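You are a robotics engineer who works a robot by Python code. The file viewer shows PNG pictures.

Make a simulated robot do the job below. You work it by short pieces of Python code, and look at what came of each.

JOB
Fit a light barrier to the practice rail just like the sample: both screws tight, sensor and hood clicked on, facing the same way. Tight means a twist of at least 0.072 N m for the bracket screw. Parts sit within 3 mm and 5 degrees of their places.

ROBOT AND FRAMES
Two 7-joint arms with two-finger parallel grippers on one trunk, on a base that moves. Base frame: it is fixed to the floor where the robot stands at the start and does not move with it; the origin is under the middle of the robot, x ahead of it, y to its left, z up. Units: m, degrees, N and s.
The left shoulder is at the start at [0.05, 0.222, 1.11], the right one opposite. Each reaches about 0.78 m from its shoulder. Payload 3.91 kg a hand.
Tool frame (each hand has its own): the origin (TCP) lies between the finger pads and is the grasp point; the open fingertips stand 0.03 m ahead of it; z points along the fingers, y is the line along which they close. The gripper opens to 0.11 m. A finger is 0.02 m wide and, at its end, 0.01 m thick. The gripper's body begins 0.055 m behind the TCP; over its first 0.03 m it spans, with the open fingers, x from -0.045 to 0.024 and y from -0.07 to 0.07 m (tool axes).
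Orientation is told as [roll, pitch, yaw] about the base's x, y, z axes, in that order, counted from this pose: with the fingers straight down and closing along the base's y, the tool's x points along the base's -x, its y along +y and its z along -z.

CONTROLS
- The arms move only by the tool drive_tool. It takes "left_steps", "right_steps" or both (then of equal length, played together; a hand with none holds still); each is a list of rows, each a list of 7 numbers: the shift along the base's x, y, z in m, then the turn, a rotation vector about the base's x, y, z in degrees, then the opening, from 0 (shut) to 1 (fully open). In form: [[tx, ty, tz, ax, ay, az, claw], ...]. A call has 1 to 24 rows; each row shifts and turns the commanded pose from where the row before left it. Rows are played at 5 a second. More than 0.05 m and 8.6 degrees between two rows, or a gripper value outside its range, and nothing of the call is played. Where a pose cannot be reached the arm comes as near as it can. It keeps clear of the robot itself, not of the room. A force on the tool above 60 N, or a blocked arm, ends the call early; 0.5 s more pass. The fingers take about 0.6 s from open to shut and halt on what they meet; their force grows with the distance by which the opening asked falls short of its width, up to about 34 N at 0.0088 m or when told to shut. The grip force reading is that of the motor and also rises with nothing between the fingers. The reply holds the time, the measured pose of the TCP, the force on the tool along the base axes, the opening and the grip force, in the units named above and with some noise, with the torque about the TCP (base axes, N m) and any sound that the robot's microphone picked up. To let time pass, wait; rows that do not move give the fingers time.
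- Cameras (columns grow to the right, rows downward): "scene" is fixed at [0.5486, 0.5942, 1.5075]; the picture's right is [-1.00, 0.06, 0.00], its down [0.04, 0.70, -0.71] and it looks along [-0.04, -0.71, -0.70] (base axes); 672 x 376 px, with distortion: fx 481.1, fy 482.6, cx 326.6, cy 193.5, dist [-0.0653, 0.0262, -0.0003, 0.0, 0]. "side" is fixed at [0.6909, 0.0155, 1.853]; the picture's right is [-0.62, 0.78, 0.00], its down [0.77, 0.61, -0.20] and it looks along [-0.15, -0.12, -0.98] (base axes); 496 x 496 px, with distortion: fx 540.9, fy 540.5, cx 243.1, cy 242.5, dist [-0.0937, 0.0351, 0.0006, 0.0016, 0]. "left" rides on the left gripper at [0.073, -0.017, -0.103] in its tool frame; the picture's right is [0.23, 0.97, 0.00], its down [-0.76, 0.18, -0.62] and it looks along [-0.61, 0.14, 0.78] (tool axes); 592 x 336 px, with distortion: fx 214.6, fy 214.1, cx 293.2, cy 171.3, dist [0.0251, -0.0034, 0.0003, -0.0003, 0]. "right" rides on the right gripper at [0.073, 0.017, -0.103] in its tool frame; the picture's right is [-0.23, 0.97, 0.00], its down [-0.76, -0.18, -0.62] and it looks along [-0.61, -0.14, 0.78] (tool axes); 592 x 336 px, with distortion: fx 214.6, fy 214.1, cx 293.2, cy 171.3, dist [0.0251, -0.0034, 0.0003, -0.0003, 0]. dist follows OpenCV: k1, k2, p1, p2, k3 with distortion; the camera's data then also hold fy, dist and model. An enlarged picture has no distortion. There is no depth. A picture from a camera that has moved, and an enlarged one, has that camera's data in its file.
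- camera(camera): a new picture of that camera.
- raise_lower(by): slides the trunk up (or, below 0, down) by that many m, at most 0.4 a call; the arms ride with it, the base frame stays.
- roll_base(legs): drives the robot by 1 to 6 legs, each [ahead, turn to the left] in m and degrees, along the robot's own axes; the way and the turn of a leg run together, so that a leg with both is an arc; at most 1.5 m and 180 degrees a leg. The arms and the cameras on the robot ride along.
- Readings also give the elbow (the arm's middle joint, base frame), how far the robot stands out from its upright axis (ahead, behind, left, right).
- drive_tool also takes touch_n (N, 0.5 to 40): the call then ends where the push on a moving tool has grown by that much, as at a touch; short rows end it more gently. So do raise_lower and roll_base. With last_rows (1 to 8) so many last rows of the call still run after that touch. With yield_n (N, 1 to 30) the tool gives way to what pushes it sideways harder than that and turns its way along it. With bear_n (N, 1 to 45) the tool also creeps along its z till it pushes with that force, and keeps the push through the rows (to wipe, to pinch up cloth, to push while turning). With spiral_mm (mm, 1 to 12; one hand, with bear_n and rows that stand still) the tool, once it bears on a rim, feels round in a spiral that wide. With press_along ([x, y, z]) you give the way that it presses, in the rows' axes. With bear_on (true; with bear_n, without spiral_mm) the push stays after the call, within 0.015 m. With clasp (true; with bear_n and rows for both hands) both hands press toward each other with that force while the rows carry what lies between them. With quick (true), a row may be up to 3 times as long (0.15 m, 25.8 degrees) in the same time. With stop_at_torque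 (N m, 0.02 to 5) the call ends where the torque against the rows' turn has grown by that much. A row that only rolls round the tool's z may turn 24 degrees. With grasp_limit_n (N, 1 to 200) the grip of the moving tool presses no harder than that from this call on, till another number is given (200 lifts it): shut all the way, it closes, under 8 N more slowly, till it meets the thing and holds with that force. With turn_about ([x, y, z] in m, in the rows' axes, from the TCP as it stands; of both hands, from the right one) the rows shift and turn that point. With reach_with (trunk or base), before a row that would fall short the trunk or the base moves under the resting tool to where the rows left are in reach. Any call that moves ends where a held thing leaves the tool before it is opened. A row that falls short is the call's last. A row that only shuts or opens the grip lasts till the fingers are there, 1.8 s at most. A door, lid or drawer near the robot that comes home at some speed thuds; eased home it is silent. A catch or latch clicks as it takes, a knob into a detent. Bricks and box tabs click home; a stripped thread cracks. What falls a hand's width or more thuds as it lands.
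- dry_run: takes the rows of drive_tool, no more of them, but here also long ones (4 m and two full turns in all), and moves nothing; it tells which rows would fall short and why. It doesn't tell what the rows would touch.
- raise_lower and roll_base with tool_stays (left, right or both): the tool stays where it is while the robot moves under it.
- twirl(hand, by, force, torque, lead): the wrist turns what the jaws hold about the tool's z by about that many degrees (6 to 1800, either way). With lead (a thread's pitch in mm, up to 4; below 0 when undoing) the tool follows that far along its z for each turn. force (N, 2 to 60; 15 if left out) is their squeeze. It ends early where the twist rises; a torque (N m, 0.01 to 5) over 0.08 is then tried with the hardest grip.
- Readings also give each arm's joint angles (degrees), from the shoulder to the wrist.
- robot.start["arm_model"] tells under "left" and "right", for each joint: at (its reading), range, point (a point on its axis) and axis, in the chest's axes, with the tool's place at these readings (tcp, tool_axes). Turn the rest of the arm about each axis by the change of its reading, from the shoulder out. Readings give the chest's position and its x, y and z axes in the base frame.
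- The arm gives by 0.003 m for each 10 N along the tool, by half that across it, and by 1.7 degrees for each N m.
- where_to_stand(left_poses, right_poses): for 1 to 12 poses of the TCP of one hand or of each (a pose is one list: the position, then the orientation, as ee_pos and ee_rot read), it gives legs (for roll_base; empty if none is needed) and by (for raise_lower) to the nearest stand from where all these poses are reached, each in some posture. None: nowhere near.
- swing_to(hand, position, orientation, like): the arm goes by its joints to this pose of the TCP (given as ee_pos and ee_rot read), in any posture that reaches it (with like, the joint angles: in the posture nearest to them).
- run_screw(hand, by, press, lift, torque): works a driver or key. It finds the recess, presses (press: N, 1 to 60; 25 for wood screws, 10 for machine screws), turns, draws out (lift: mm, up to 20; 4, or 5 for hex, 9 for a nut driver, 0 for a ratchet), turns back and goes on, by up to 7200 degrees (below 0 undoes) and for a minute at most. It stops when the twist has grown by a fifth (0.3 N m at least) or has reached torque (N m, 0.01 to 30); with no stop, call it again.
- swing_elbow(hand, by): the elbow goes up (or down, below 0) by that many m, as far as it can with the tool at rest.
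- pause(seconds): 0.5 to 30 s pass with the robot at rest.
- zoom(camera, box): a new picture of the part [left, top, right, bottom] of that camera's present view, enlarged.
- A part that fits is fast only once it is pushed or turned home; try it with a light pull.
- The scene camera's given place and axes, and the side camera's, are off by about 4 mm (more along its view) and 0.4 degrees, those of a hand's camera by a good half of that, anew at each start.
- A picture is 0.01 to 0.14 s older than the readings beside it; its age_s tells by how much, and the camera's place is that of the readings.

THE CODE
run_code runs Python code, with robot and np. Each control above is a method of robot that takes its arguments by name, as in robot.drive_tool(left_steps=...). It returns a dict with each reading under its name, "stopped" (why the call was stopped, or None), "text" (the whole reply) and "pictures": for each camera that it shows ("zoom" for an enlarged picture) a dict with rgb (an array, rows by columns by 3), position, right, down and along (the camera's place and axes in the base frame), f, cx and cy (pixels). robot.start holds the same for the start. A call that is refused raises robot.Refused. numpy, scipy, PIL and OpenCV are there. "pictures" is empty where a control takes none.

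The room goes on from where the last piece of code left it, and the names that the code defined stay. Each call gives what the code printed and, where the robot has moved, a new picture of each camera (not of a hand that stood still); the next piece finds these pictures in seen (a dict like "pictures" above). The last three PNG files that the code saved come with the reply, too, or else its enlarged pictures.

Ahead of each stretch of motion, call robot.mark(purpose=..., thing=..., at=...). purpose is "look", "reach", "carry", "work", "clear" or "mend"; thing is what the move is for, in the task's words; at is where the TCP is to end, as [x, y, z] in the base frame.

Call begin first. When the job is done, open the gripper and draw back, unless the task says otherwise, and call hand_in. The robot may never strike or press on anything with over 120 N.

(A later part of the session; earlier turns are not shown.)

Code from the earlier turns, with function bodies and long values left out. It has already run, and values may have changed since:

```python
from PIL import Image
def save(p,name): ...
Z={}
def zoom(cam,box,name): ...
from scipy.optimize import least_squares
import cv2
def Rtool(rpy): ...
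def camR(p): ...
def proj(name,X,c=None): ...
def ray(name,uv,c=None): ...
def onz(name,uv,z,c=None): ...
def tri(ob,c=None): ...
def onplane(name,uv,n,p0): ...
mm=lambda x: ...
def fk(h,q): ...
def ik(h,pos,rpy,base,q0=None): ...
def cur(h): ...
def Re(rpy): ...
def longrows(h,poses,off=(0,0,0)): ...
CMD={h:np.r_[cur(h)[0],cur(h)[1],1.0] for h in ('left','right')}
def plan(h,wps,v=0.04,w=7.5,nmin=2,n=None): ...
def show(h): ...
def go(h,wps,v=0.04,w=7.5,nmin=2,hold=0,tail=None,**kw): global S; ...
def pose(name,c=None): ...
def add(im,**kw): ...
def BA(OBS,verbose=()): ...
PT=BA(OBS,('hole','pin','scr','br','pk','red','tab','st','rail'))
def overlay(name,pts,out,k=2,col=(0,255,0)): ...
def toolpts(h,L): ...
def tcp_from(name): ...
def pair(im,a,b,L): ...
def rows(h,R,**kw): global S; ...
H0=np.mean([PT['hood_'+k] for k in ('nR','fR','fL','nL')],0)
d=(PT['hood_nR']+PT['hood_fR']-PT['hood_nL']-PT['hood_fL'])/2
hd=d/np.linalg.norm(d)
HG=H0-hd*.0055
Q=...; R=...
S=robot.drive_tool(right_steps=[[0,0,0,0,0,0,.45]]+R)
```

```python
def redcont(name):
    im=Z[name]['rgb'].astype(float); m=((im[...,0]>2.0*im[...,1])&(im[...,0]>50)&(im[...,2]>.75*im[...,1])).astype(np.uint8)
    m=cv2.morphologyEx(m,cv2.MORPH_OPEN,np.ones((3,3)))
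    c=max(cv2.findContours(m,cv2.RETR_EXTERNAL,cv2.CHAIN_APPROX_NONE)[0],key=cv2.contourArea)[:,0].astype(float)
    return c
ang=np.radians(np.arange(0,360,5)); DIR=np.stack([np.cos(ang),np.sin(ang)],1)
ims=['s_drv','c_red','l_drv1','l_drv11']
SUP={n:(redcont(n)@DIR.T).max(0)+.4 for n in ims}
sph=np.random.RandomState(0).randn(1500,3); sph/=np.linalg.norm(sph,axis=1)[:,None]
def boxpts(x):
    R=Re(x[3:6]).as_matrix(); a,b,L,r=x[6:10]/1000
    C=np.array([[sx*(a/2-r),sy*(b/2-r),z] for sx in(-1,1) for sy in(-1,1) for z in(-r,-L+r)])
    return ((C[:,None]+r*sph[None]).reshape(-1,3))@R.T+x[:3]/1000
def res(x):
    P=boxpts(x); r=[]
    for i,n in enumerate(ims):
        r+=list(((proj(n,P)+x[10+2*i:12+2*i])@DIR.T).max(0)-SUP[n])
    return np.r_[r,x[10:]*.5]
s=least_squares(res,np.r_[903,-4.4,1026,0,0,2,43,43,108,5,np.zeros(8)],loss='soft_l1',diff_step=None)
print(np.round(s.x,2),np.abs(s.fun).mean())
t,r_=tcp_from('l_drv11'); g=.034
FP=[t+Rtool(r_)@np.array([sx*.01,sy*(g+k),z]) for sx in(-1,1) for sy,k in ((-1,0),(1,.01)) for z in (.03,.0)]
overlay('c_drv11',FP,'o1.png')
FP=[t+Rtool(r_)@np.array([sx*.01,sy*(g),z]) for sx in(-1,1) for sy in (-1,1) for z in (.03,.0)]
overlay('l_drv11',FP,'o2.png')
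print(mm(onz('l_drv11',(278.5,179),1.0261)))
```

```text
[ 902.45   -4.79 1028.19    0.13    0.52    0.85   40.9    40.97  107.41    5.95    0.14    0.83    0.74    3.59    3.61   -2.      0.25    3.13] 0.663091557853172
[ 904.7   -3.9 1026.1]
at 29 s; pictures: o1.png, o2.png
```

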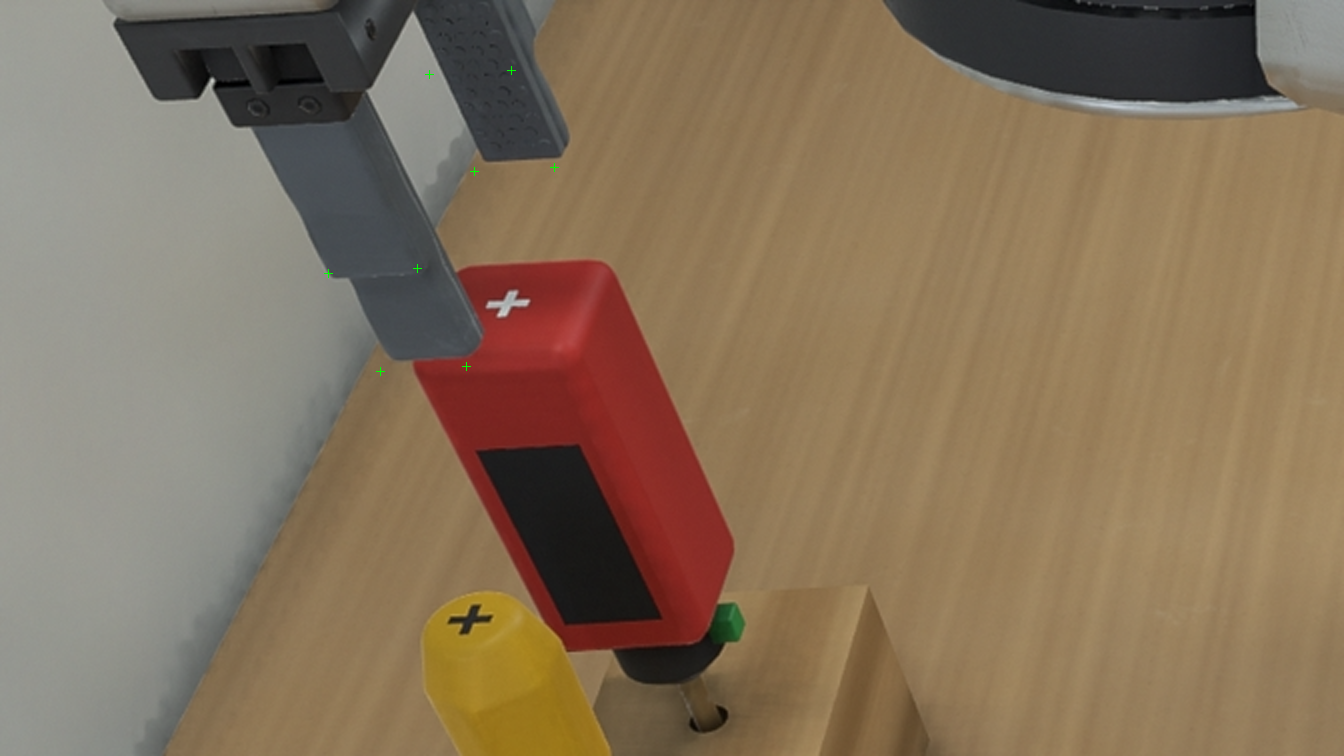

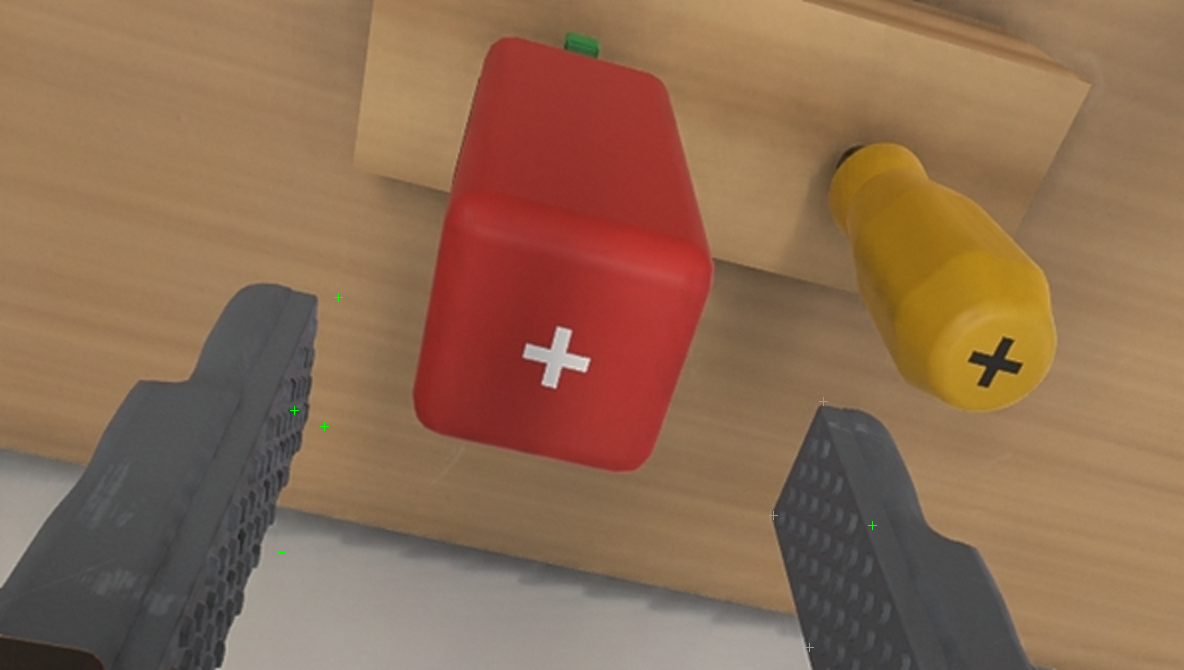

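```python
go('left',[[.9027,-.0042,.979,.3,.5,1.0,.55]],v=.025,tail=[[0,0,0,0,0,0,.55],[0,0,0,0,0,0,0.0],[0,0,0,0,0,0,0.0]])
DRV=CMD['left'].copy()
p=zoom('left',[170,40,420,230],'l_drv12')
print(tcp_from('l_drv12'))
p=zoom('scene',[30,125,190,245],'c_drv12')
```

```text
t 30.7 stopped None | left [0.9028, -0.0041, 0.9787] [0.4, 0.4, 0.9] F [0.2, 0.4, 0.3] T [0.05, -0.07, 0.0] gap 0.0417 33.8 q [88.3, -8.3, -103.4, 31.9, -79.7, 82.2, -139.5]
    left joints allow a turn about the tool's z of: [30.0, -310.0]
(array([ 0.90155183, -0.00243325,  0.97751973]), array([0.31720424, 0.13834198, 0.94445569]))
at 31 s; pictures: scene, left, side, l_drv12.png, c_drv12.png
```

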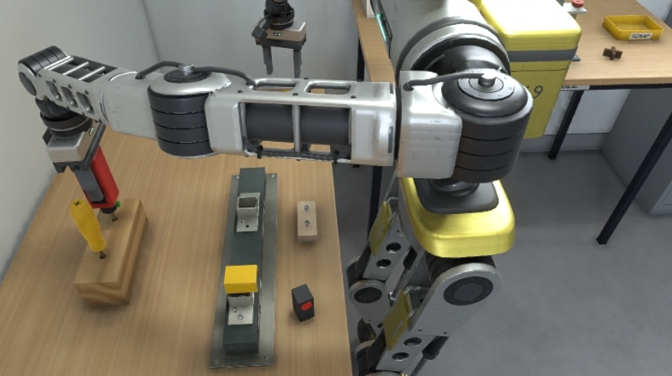

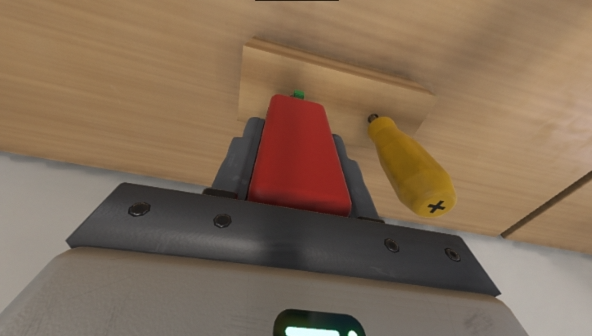

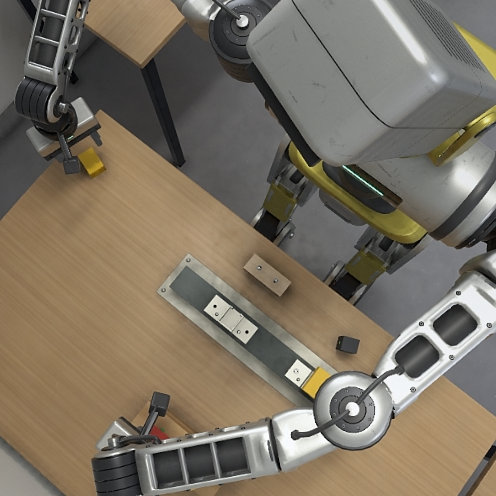

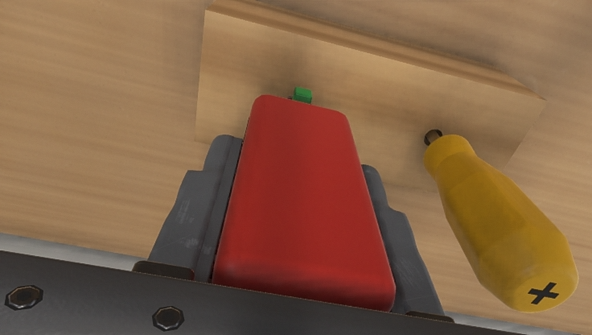

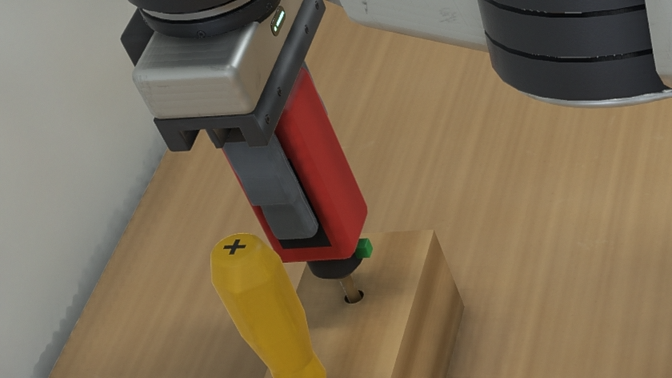

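```python
robot.mark(purpose='carry',thing='electric driver',at=[.5538,-.0138,1.0])
R1,Q=plan('left',[[.9031,-.0044,1.052,.3,.5,1.0,0]],v=.018)
sv=CMD['left'].copy(); CMD['left']=Q[-1].copy()
R2,Q2=plan('left',[[.88,-.005,1.07,.3,.4,1.0,0],[.66,-.011,1.075,.1,.1,1,0],[.5538,-.0138,1.03,0,0,1.0,0]],v=.04)
print(len(R1),len(R2))
S=robot.drive_tool(left_steps=R1+R2); CMD['left']=Q2[-1].copy(); show('left')
p=zoom('left',[250,55,350,111],'l_tip13')
print(tcp_from('l_tip13'))
p=zoom('scene',[250,170,362,240],'c_tip13')
print({n:np.round(proj('l_tip13',PT[n]),1).tolist() for n in ['scrL','scrR']})
```

```text
6 11
t 34.6 stopped None | left [0.5562, -0.0138, 1.0302] [0.3, 0.1, 1.0] F [0.0, 0.1, -3.8] T [-0.01, 0.03, -0.01] gap 0.0417 33.9 q [107.6, 6.8, -101.7, 127.2, -81.1, 72.3, -61.9]
    left joints allow a turn about the tool's z of: [110.0, -290.0]
(array([ 0.55663929, -0.01346345,  1.0291514 ]), array([ 0.15176681, -0.08311923,  0.99196461]))
{'scrL': [263.5, 103.2], 'scrR': [84.8, 54.2]}
at 35 s; pictures: scene, left, side, l_tip13.png, c_tip13.png
```

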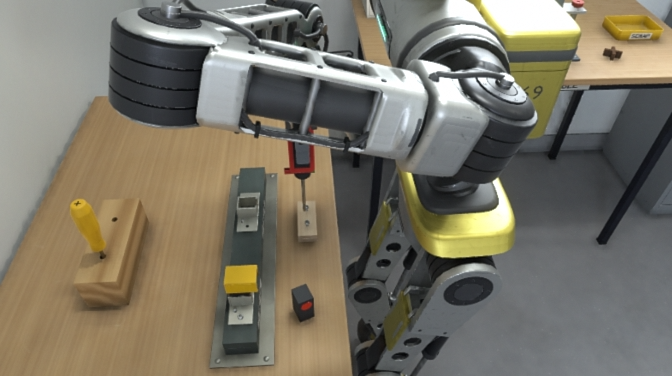

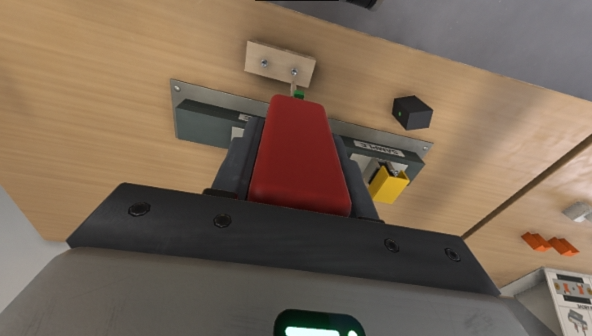

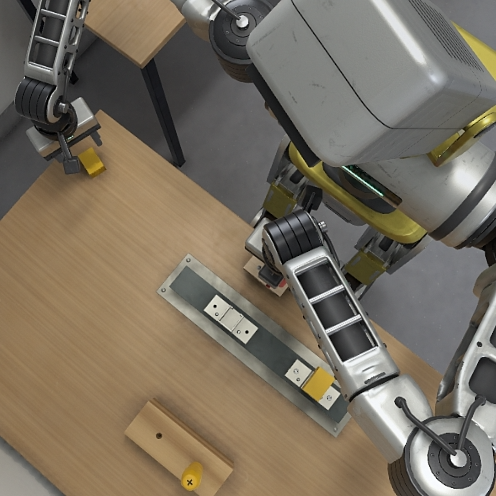

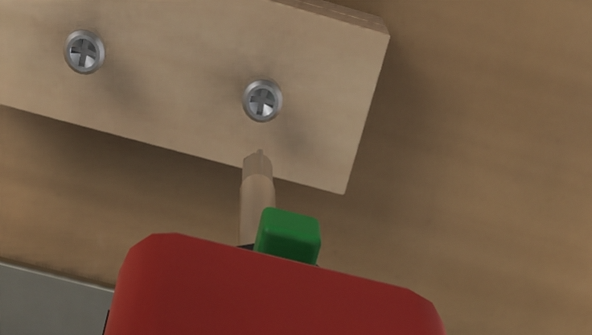

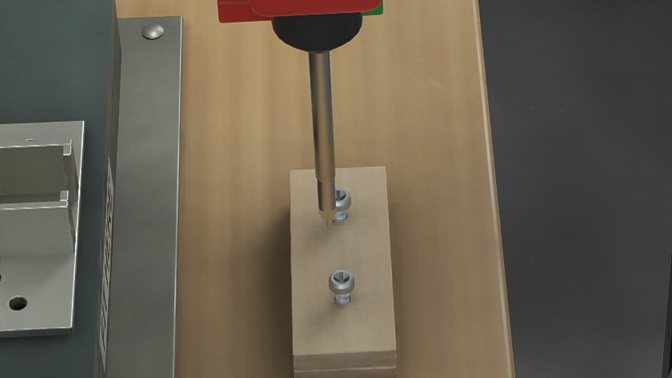

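```python
tip=tri(dict(l_tip13=(260,150),c_tip13=(328.5,224))); scr=tri(dict(l_tip13=(262,101.5),c_tip13=(341.5,277)))
print(mm(tip),mm(scr),mm(PT['scrL']),proj('l_tip13',tip),proj('c_tip13',tip))
t,r_=tcp_from('l_tip13'); print('tip in tool',mm(Rtool(r_).T@(tip-t)))
for uv in [(318.5,52),(325,175)]: print(mm(onplane('c_tip13',uv,[0,1,0],tip)))
p=zoom('scene',[255,135,345,198],'c_bar13')
im=cv2.resize(Z['c_tip13']['rgb'][150:320,270:410],None,fx=5,fy=5,interpolation=cv2.INTER_CUBIC); Image.fromarray(im).save('big.png')
p=zoom('side',[116,394,200,478],'s_hole13')
```

```text
[556.9 -14.2 858.1] [553.7 -14.2 831. ] [553.8 -13.8 831.1] [258.77603647 152.54836262] [330.02221963 224.45932097]
tip in tool [ -0.   -1.2 171.1]
[557.8 -14.2 938.8]
[557.8 -14.2 882.4]
at 35 s; pictures: c_bar13.png, big.png, s_hole13.png
```

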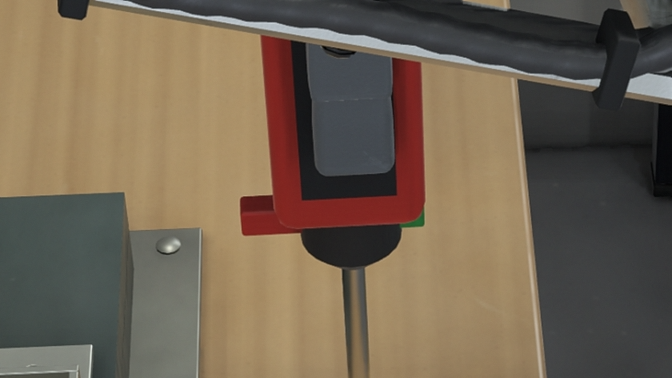

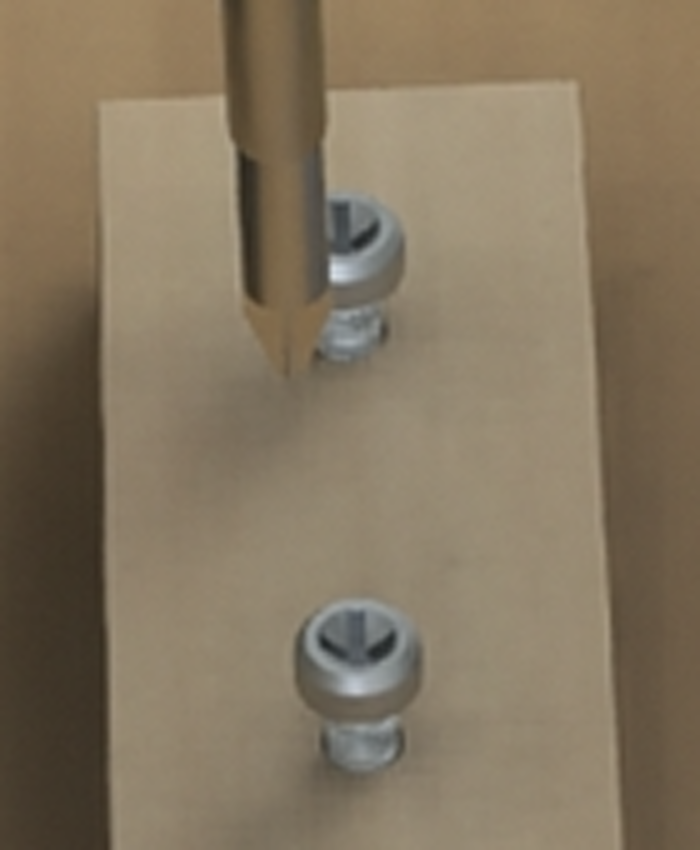

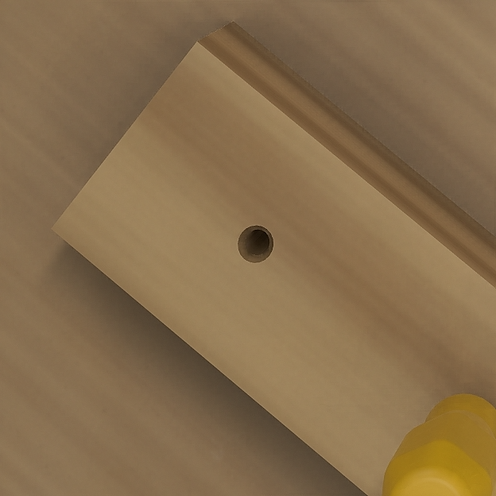

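```python
print('stand hole',mm(onz('s_hole13',(255.5,244),.872)))
CMD['left'][:3]=[.5574,-.0142,1.0291]   # frame in which tip = CMD - 0.171 z
robot.mark(purpose='reach',thing='first screw',at=[.5537,-.014,1.008])
go('left',[[.5537,-.014,1.008,-.1,0,1.0,0]],v=.01)
p=zoom('left',[250,55,350,111],'l_tip14')
print(tcp_from('l_tip14'))
p=zoom('scene',[250,185,362,248],'c_tip14')
import inspect
try: print(inspect.signature(robot.run_screw),robot.run_screw.__doc__)
except Exception as e: print(e)
```

```text
stand hole [901.6  -4.2 872. ]
t 35.9 stopped None | left [0.5517, -0.0131, 1.0093] [-0.2, 0.2, 1.0] F [-0.7, -0.1, -4.2] T [0.02, 0.02, 0.02] gap 0.0417 34.0 q [105.5, 5.9, -104.6, 128.0, -85.3, 70.2, -59.7]
    left joints allow a turn about the tool's z of: [110.0, -290.0]
(array([ 0.55075214, -0.01294937,  1.00905127]), array([-0.35332211, -0.04247349,  1.08916819]))
(**given) None
at 36 s; pictures: scene, left, side, l_tip14.png, c_tip14.png
```

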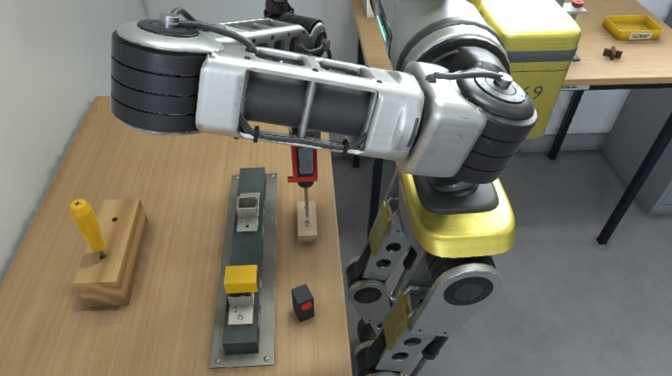

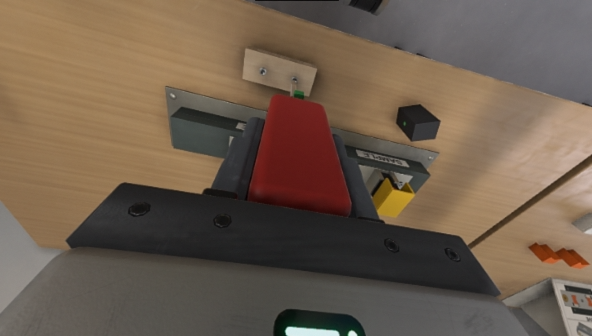

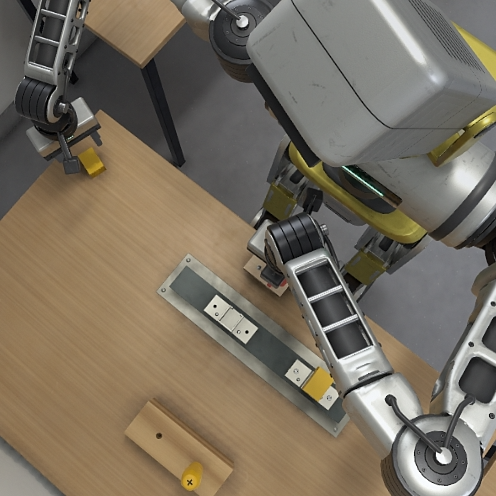

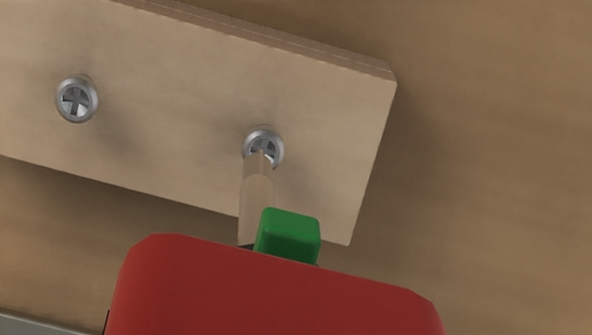

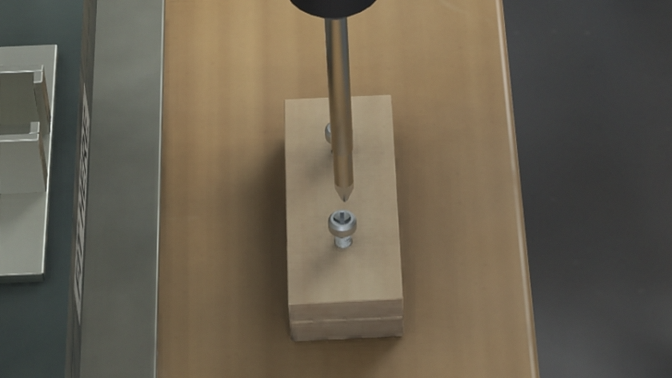

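```python
tip=tri(dict(l_tip14=(260,151),c_tip14=(344.7,201))); scr=tri(dict(l_tip14=(263,151),c_tip14=(342,217.5)))
print(mm(tip),mm(scr),mm(tip-scr))
if np.linalg.norm((tip-scr)[:2])<.002:
    robot.mark(purpose='work',thing='first screw',at=[.5537,-.014,1.02])
    S=robot.run_screw(hand='left',by=360,press=5,lift=20); show('left')
    p=zoom('left',[250,55,350,111],'l_tip15')
    print(tcp_from('l_tip15'))
    p=zoom('scene',[250,185,362,248],'c_tip15')
```

```text
[551.8 -15.2 837.3] [553.1 -14.1 831. ] [-1.3 -1.1  6.3]
t 101.9 stopped nothing hangs on the bit | left [0.554, -0.0122, 1.0401] [0.0, 0.6, -64.9] F [-0.2, -1.1, -2.8] T [-0.02, 0.01, 0.01] gap 0.0417 34.0 q [104.9, 7.9, -97.7, 127.5, -81.0, 77.0, -127.6]
    turned: 0.0
    stopped: nothing hangs on the bit
(array([ 0.55310808, -0.01210652,  1.0392751 ]), array([ -0.12566791,   0.46405784, -64.99194712]))
at 102 s; pictures: scene, left, side, l_tip15.png, c_tip15.png
```

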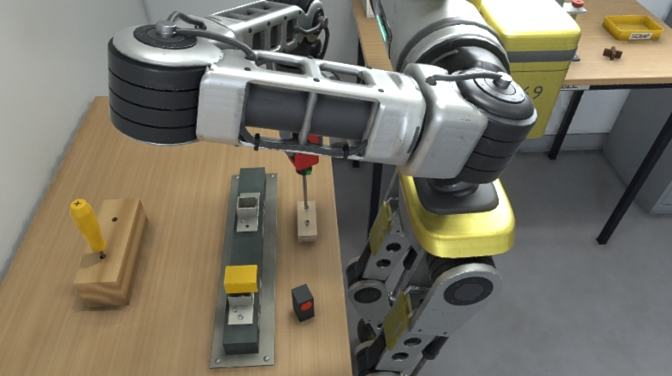

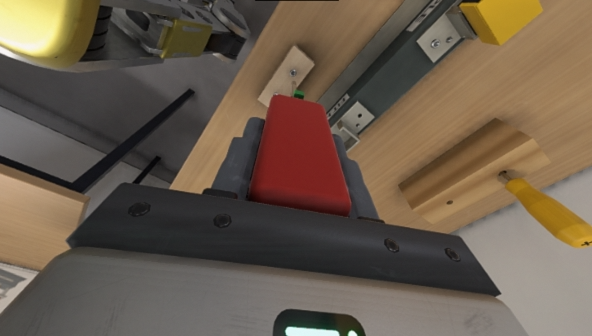

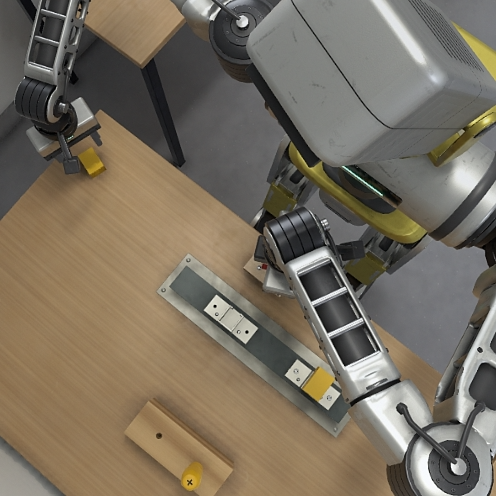

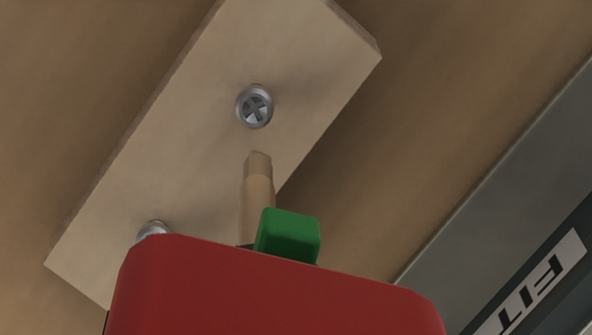

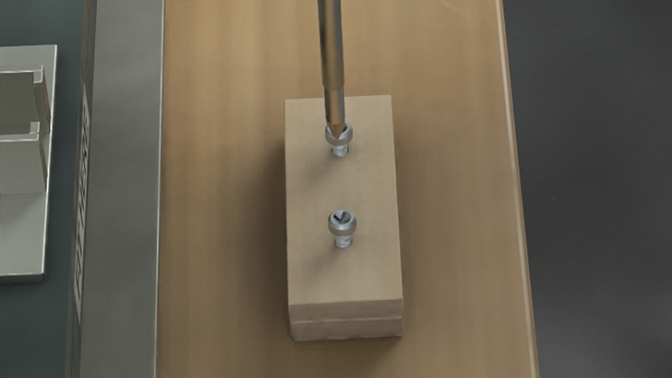

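```python
print(S['text'])
def crop(name,box,k=5):
    return cv2.resize(Z[name]['rgb'][box[1]:box[3],box[0]:box[2]],None,fx=k,fy=k,interpolation=cv2.INTER_CUBIC)
def stretch(im):
    im=im.astype(float); lo,hi=np.percentile(im,.5),np.percentile(im,99.8); return np.clip((im-lo)/(hi-lo)*255,0,255).astype(np.uint8)
Image.fromarray(np.hstack([stretch(crop(n,[220,70,300,200],6)) for n in ('l_tip13','l_tip14','l_tip15')])).save('big.png')
Image.fromarray(np.hstack([stretch(crop(n,[305,100,380,260],6)) for n in ('c_tip14','c_tip15')])).save('big2.png')
```

```text
time_s: 101.9
left_ee_pos: [0.554, -0.0122, 1.0401]
left_ee_rot: [0.0, 0.6, -64.9]
left_contact_force: [-0.2, -1.1, -2.8]
left_mean force: [0.09, 0.04, -3.43]
left_wrist_torque: [-0.02, 0.01, 0.01]
left_finger_gap: 0.0417
left_finger_force: 34.0
left_joint angles: [104.9, 7.9, -97.7, 127.5, -81.0, 77.0, -127.6]
left_elbow: [0.6672, 0.2454, 1.2919]
right_ee_pos: [0.5956, -0.4504, 0.9167]
right_ee_rot: [-0.1, 0.0, -107.2]
right_contact_force: [0.8, 0.7, 0.2]
right_mean force: [-0.19, -0.09, 0.02]
right_wrist_torque: [-0.02, -0.02, 0.0]
right_finger_gap: 0.0601
right_finger_force: 0.0
right_joint angles: [77.5, 101.3, -103.0, 118.4, -100.3, 66.9, -53.6]
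right_elbow: [0.3431, -0.5163, 1.2246]
trunk travel left (down, up): [-0.461, 0.021]
robot x, y, heading: [0.33, 0.0014, -0.2]
stands out: [0.406, 0.293, 0.309, 0.575]
chest position: [0.3292, 0.0011, 1.2191]
chest axes: [[1.0, 0.0025, -0.0001], [-0.0025, 1.0, 0.0], [0.0001, 0.0, 1.0]]
turned: 0.0
stopped: nothing hangs on the bit
at 102 s; pictures: big.png, big2.png
```

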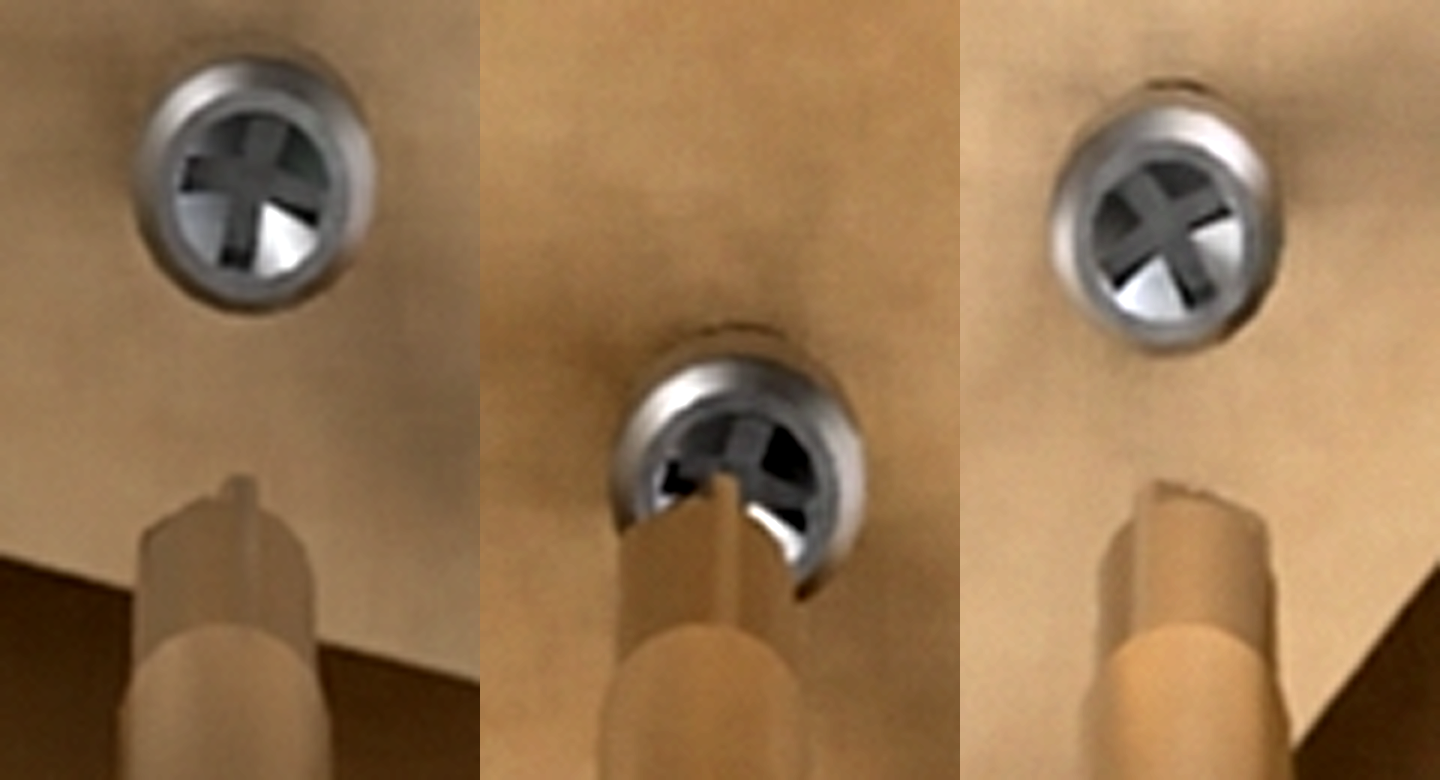

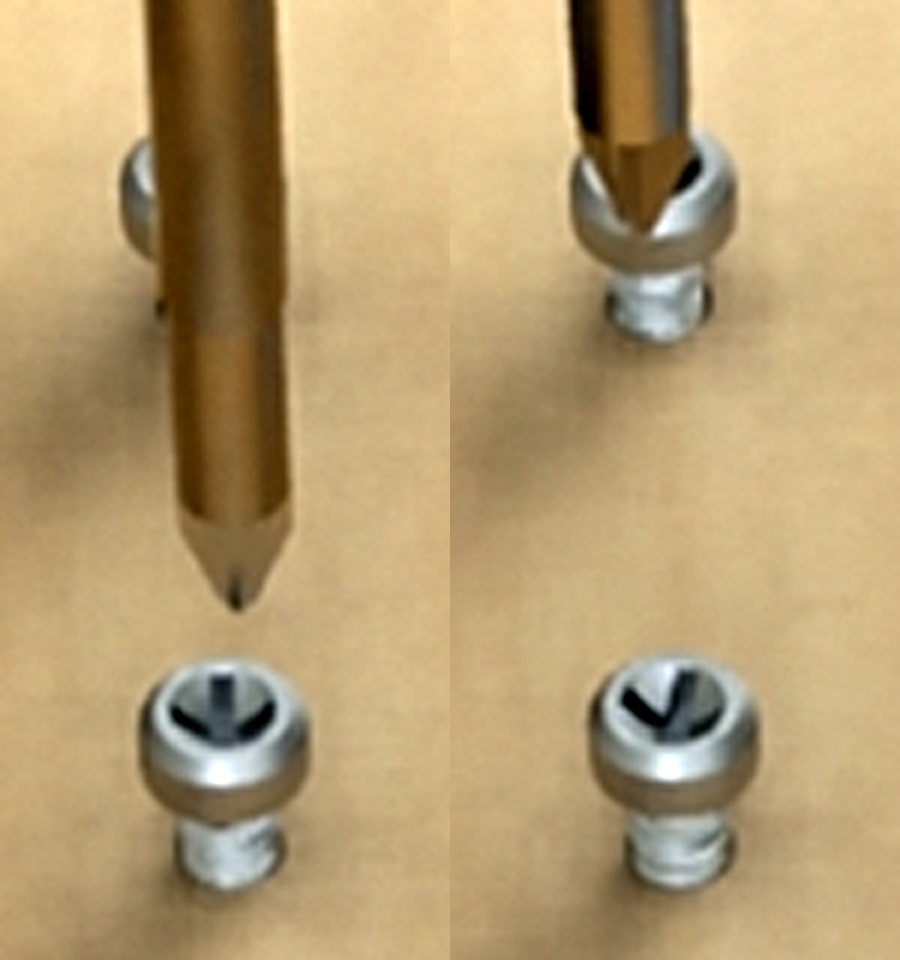

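```python
TIPUV=(258.3,157.7)
tip=tri(dict(l_tip15=TIPUV,c_tip15=(336.8,138.3))); scr=tri(dict(l_tip15=(255,108.3),c_tip15=(342,217.5)))
print(mm(tip),mm(scr),mm(tip-scr),proj('l_tip15',tip),proj('c_tip15',tip))
LT=.171
r_now=np.array([-.05,.5,-65.0])
# tip shift caused by standing the tool upright about the TCP
sh=Rtool([0,0,-65])[:,2]*LT-Rtool(r_now)[:,2]*LT
d=scr+[0,0,.002]-tip-sh; print(mm(sh),mm(d))
CMD['left']=np.r_[.5535,-.0122,1.0395,r_now,0]
robot.mark(purpose='mend',thing='first screw',at=[.5535,-.013,1.0])
go('left',[[*(CMD['left'][:3]+d),0,0,-65,0]],v=.012,hold=2)
p=zoom('left',[250,55,350,111],'l_tip16')
print(tcp_from('l_tip16'),S.get('left_mean force'))
p=zoom('scene',[250,185,362,248],'c_tip16')
Image.fromarray(np.hstack([stretch(crop('l_tip16',[210,100,310,220],6)),stretch(crop('c_tip16',[292,150,392,270],6))])).save('big.png')
```

```text
[553.  -12.7 868.5] [552.1 -12.3 832.7] [ 0.8 -0.4 35.8] [262.41511253 163.3285449 ] [341.13529409 139.41240759]
[ 0.8 -1.3 -0. ] [ -1.6   1.7 -33.8]
t 103.3 stopped None | left [0.5525, -0.0115, 1.0053] [0.2, 0.0, -65.0] F [0.5, 0.2, -3.9] T [0.01, 0.01, 0.0] gap 0.0417 34.1 q [101.5, 6.9, -102.9, 128.3, -88.0, 74.1, -125.2]
    left joints allow a turn about the tool's z of: [40.0, -300.0]
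(array([ 0.55144847, -0.00996328,  1.0052384 ]), array([  0.03633658,  -0.17824586, -64.90743075])) [-0.05, -0.12, -3.12]
at 103 s; pictures: scene, left, side, l_tip16.png, c_tip16.png, big.png
```

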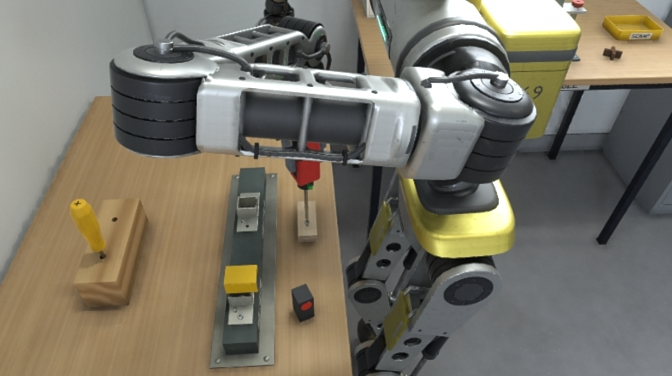

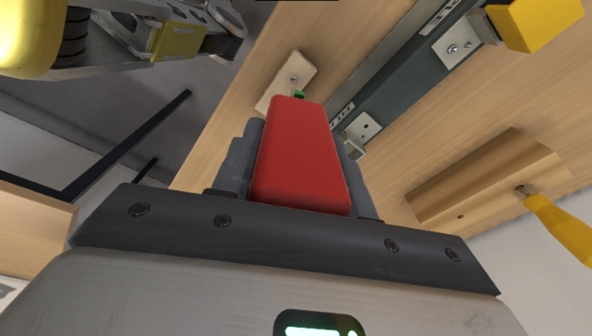

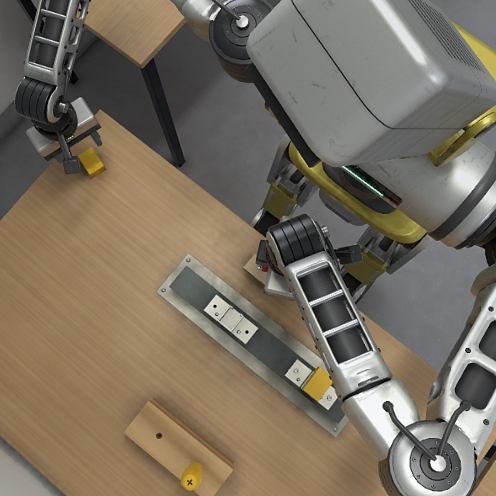

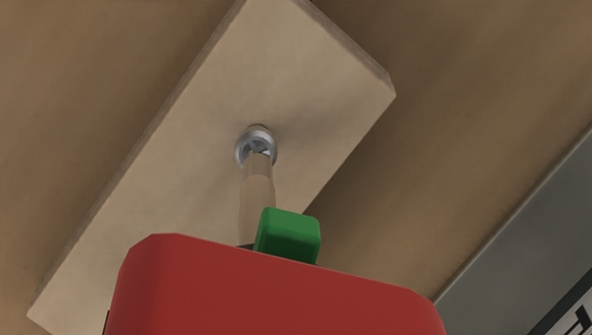

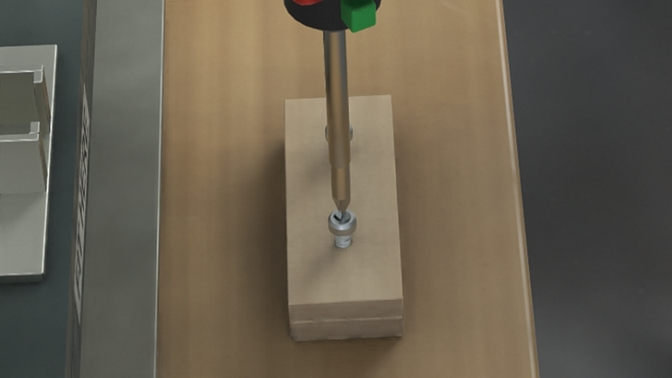

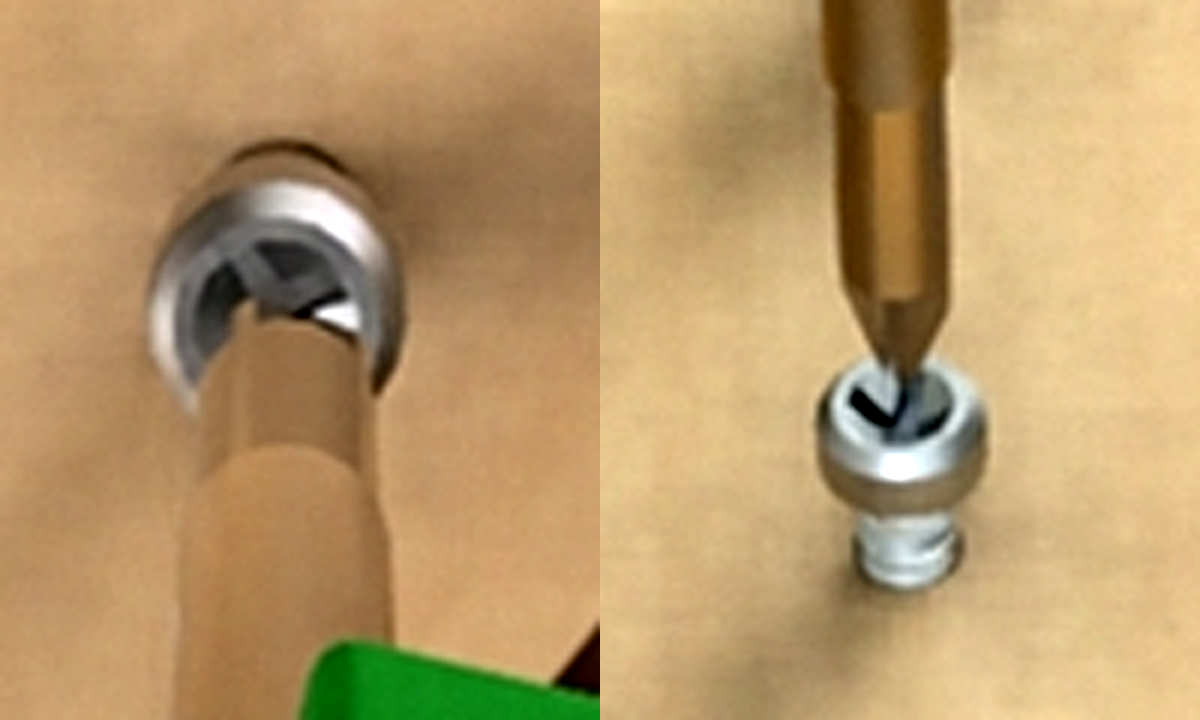

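```python
rows('left',[[-.0003,0,-.0015,0,0,0,0],[0,0,-.0015,0,0,0,0]]+[[0,0,-.001,0,0,0,0]]*4+[[0,0,0,0,0,0,0]]*3,touch_n=5)
def look(i,cbox=[250,185,362,248],cc=[292,150,392,270]):
    zoom('left',[250,55,350,111],f'l_tip{i}')
    print(tcp_from(f'l_tip{i}'),'meanF',S.get('left_mean force'))
    zoom('scene',cbox,f'c_tip{i}')
    Image.fromarray(np.hstack([stretch(crop(f'l_tip{i}',[210,90,310,210],6)),stretch(crop(f'c_tip{i}',cc,6))])).save('big.png')
look(17)
```

```text
t 105.3 stopped None | left [0.5511, -0.0104, 1.0002] [0.2, -0.1, -65.0] F [-0.7, 0.3, -1.2] T [0.0, 0.0, 0.03] gap 0.0417 33.9 q [100.8, 6.7, -103.8, 128.2, -89.3, 73.7, -124.9]
    left joints allow a turn about the tool's z of: [40.0, -300.0]
(array([ 0.5526607 , -0.01130221,  0.99828529]), array([  0.07012643,  -0.36287835, -64.98741194])) meanF [0.12, -0.13, -1.26]
at 105 s; pictures: scene, left, side, l_tip17.png, c_tip17.png, big.png
```

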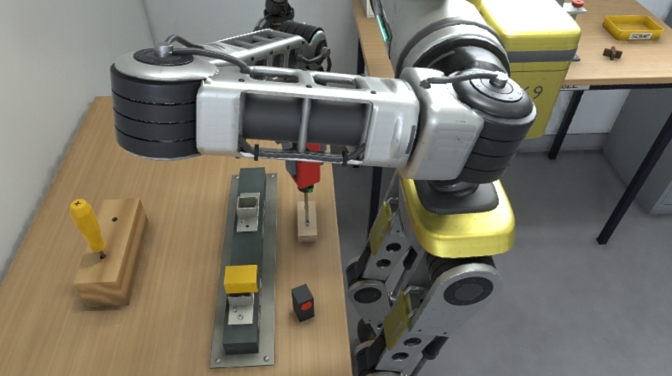

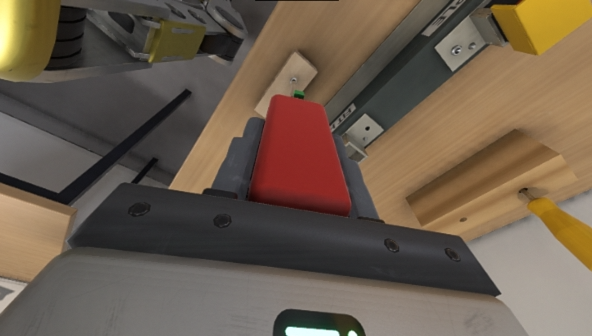

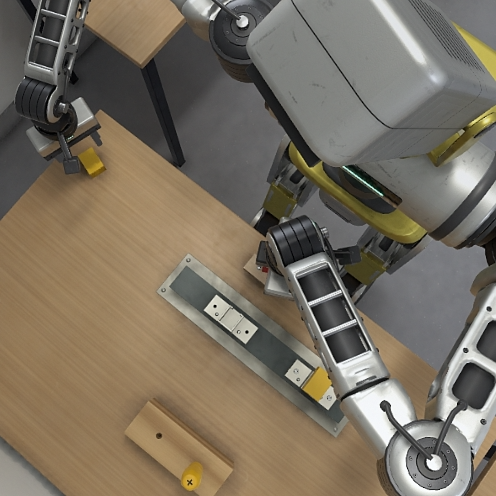

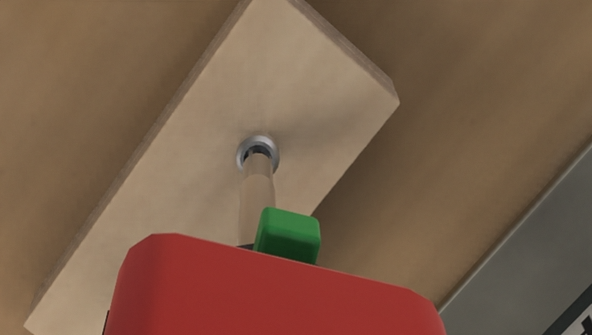

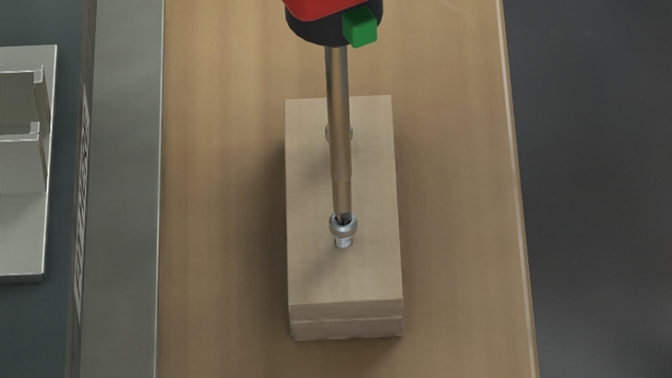

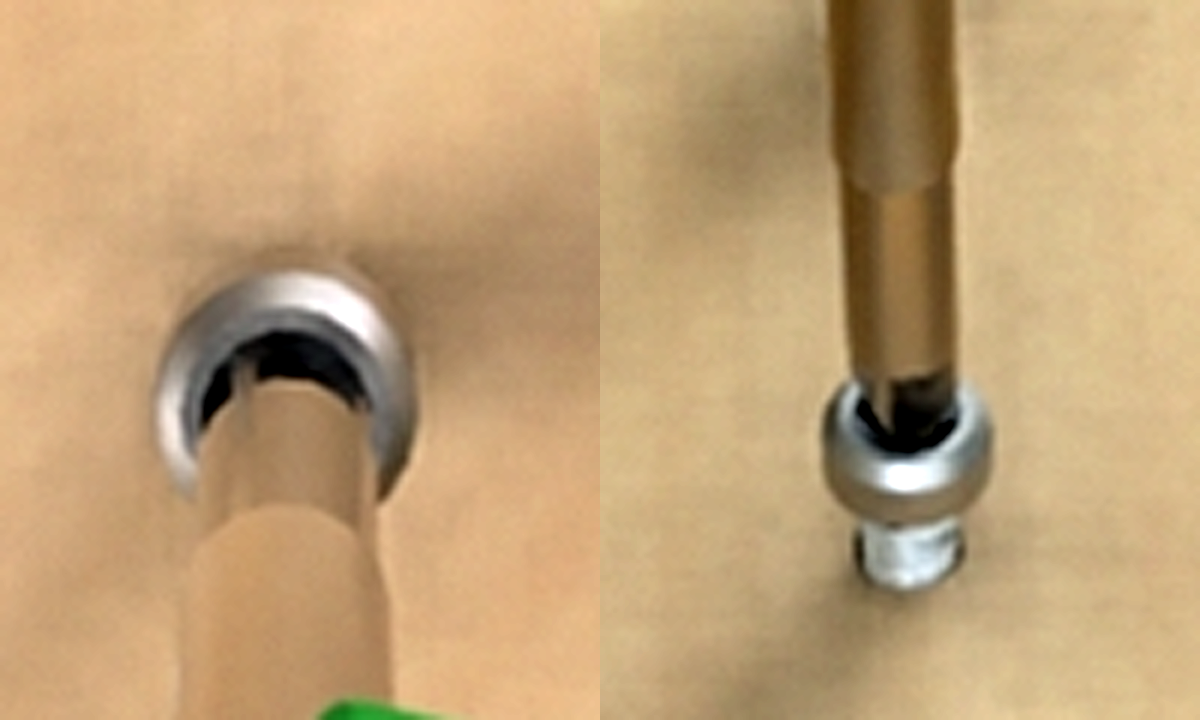

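```python
robot.mark(purpose='work',thing='first screw',at=[.552,-.011,1.004])
rows('left',[[0.0001,-.0005,-.0009,0,0,0,0],[0,0,0,0,0,0,0]]+[[0,0,.001,0,0,0,0]]*5)
look(18)
```

```text
t 107.1 stopped None | left [0.5522, -0.0121, 1.0026] [0.2, 0.0, -65.0] F [-0.3, 0.6, -2.8] T [0.01, 0.01, -0.01] gap 0.0417 33.3 q [101.2, 6.5, -103.1, 128.0, -88.5, 74.1, -124.9]
    left joints allow a turn about the tool's z of: [40.0, -300.0]
(array([ 0.55171042, -0.01232207,  1.00265809]), array([  0.11358508,  -0.25365638, -65.02446029])) meanF None
at 107 s; pictures: scene, left, side, l_tip18.png, c_tip18.png, big.png
```

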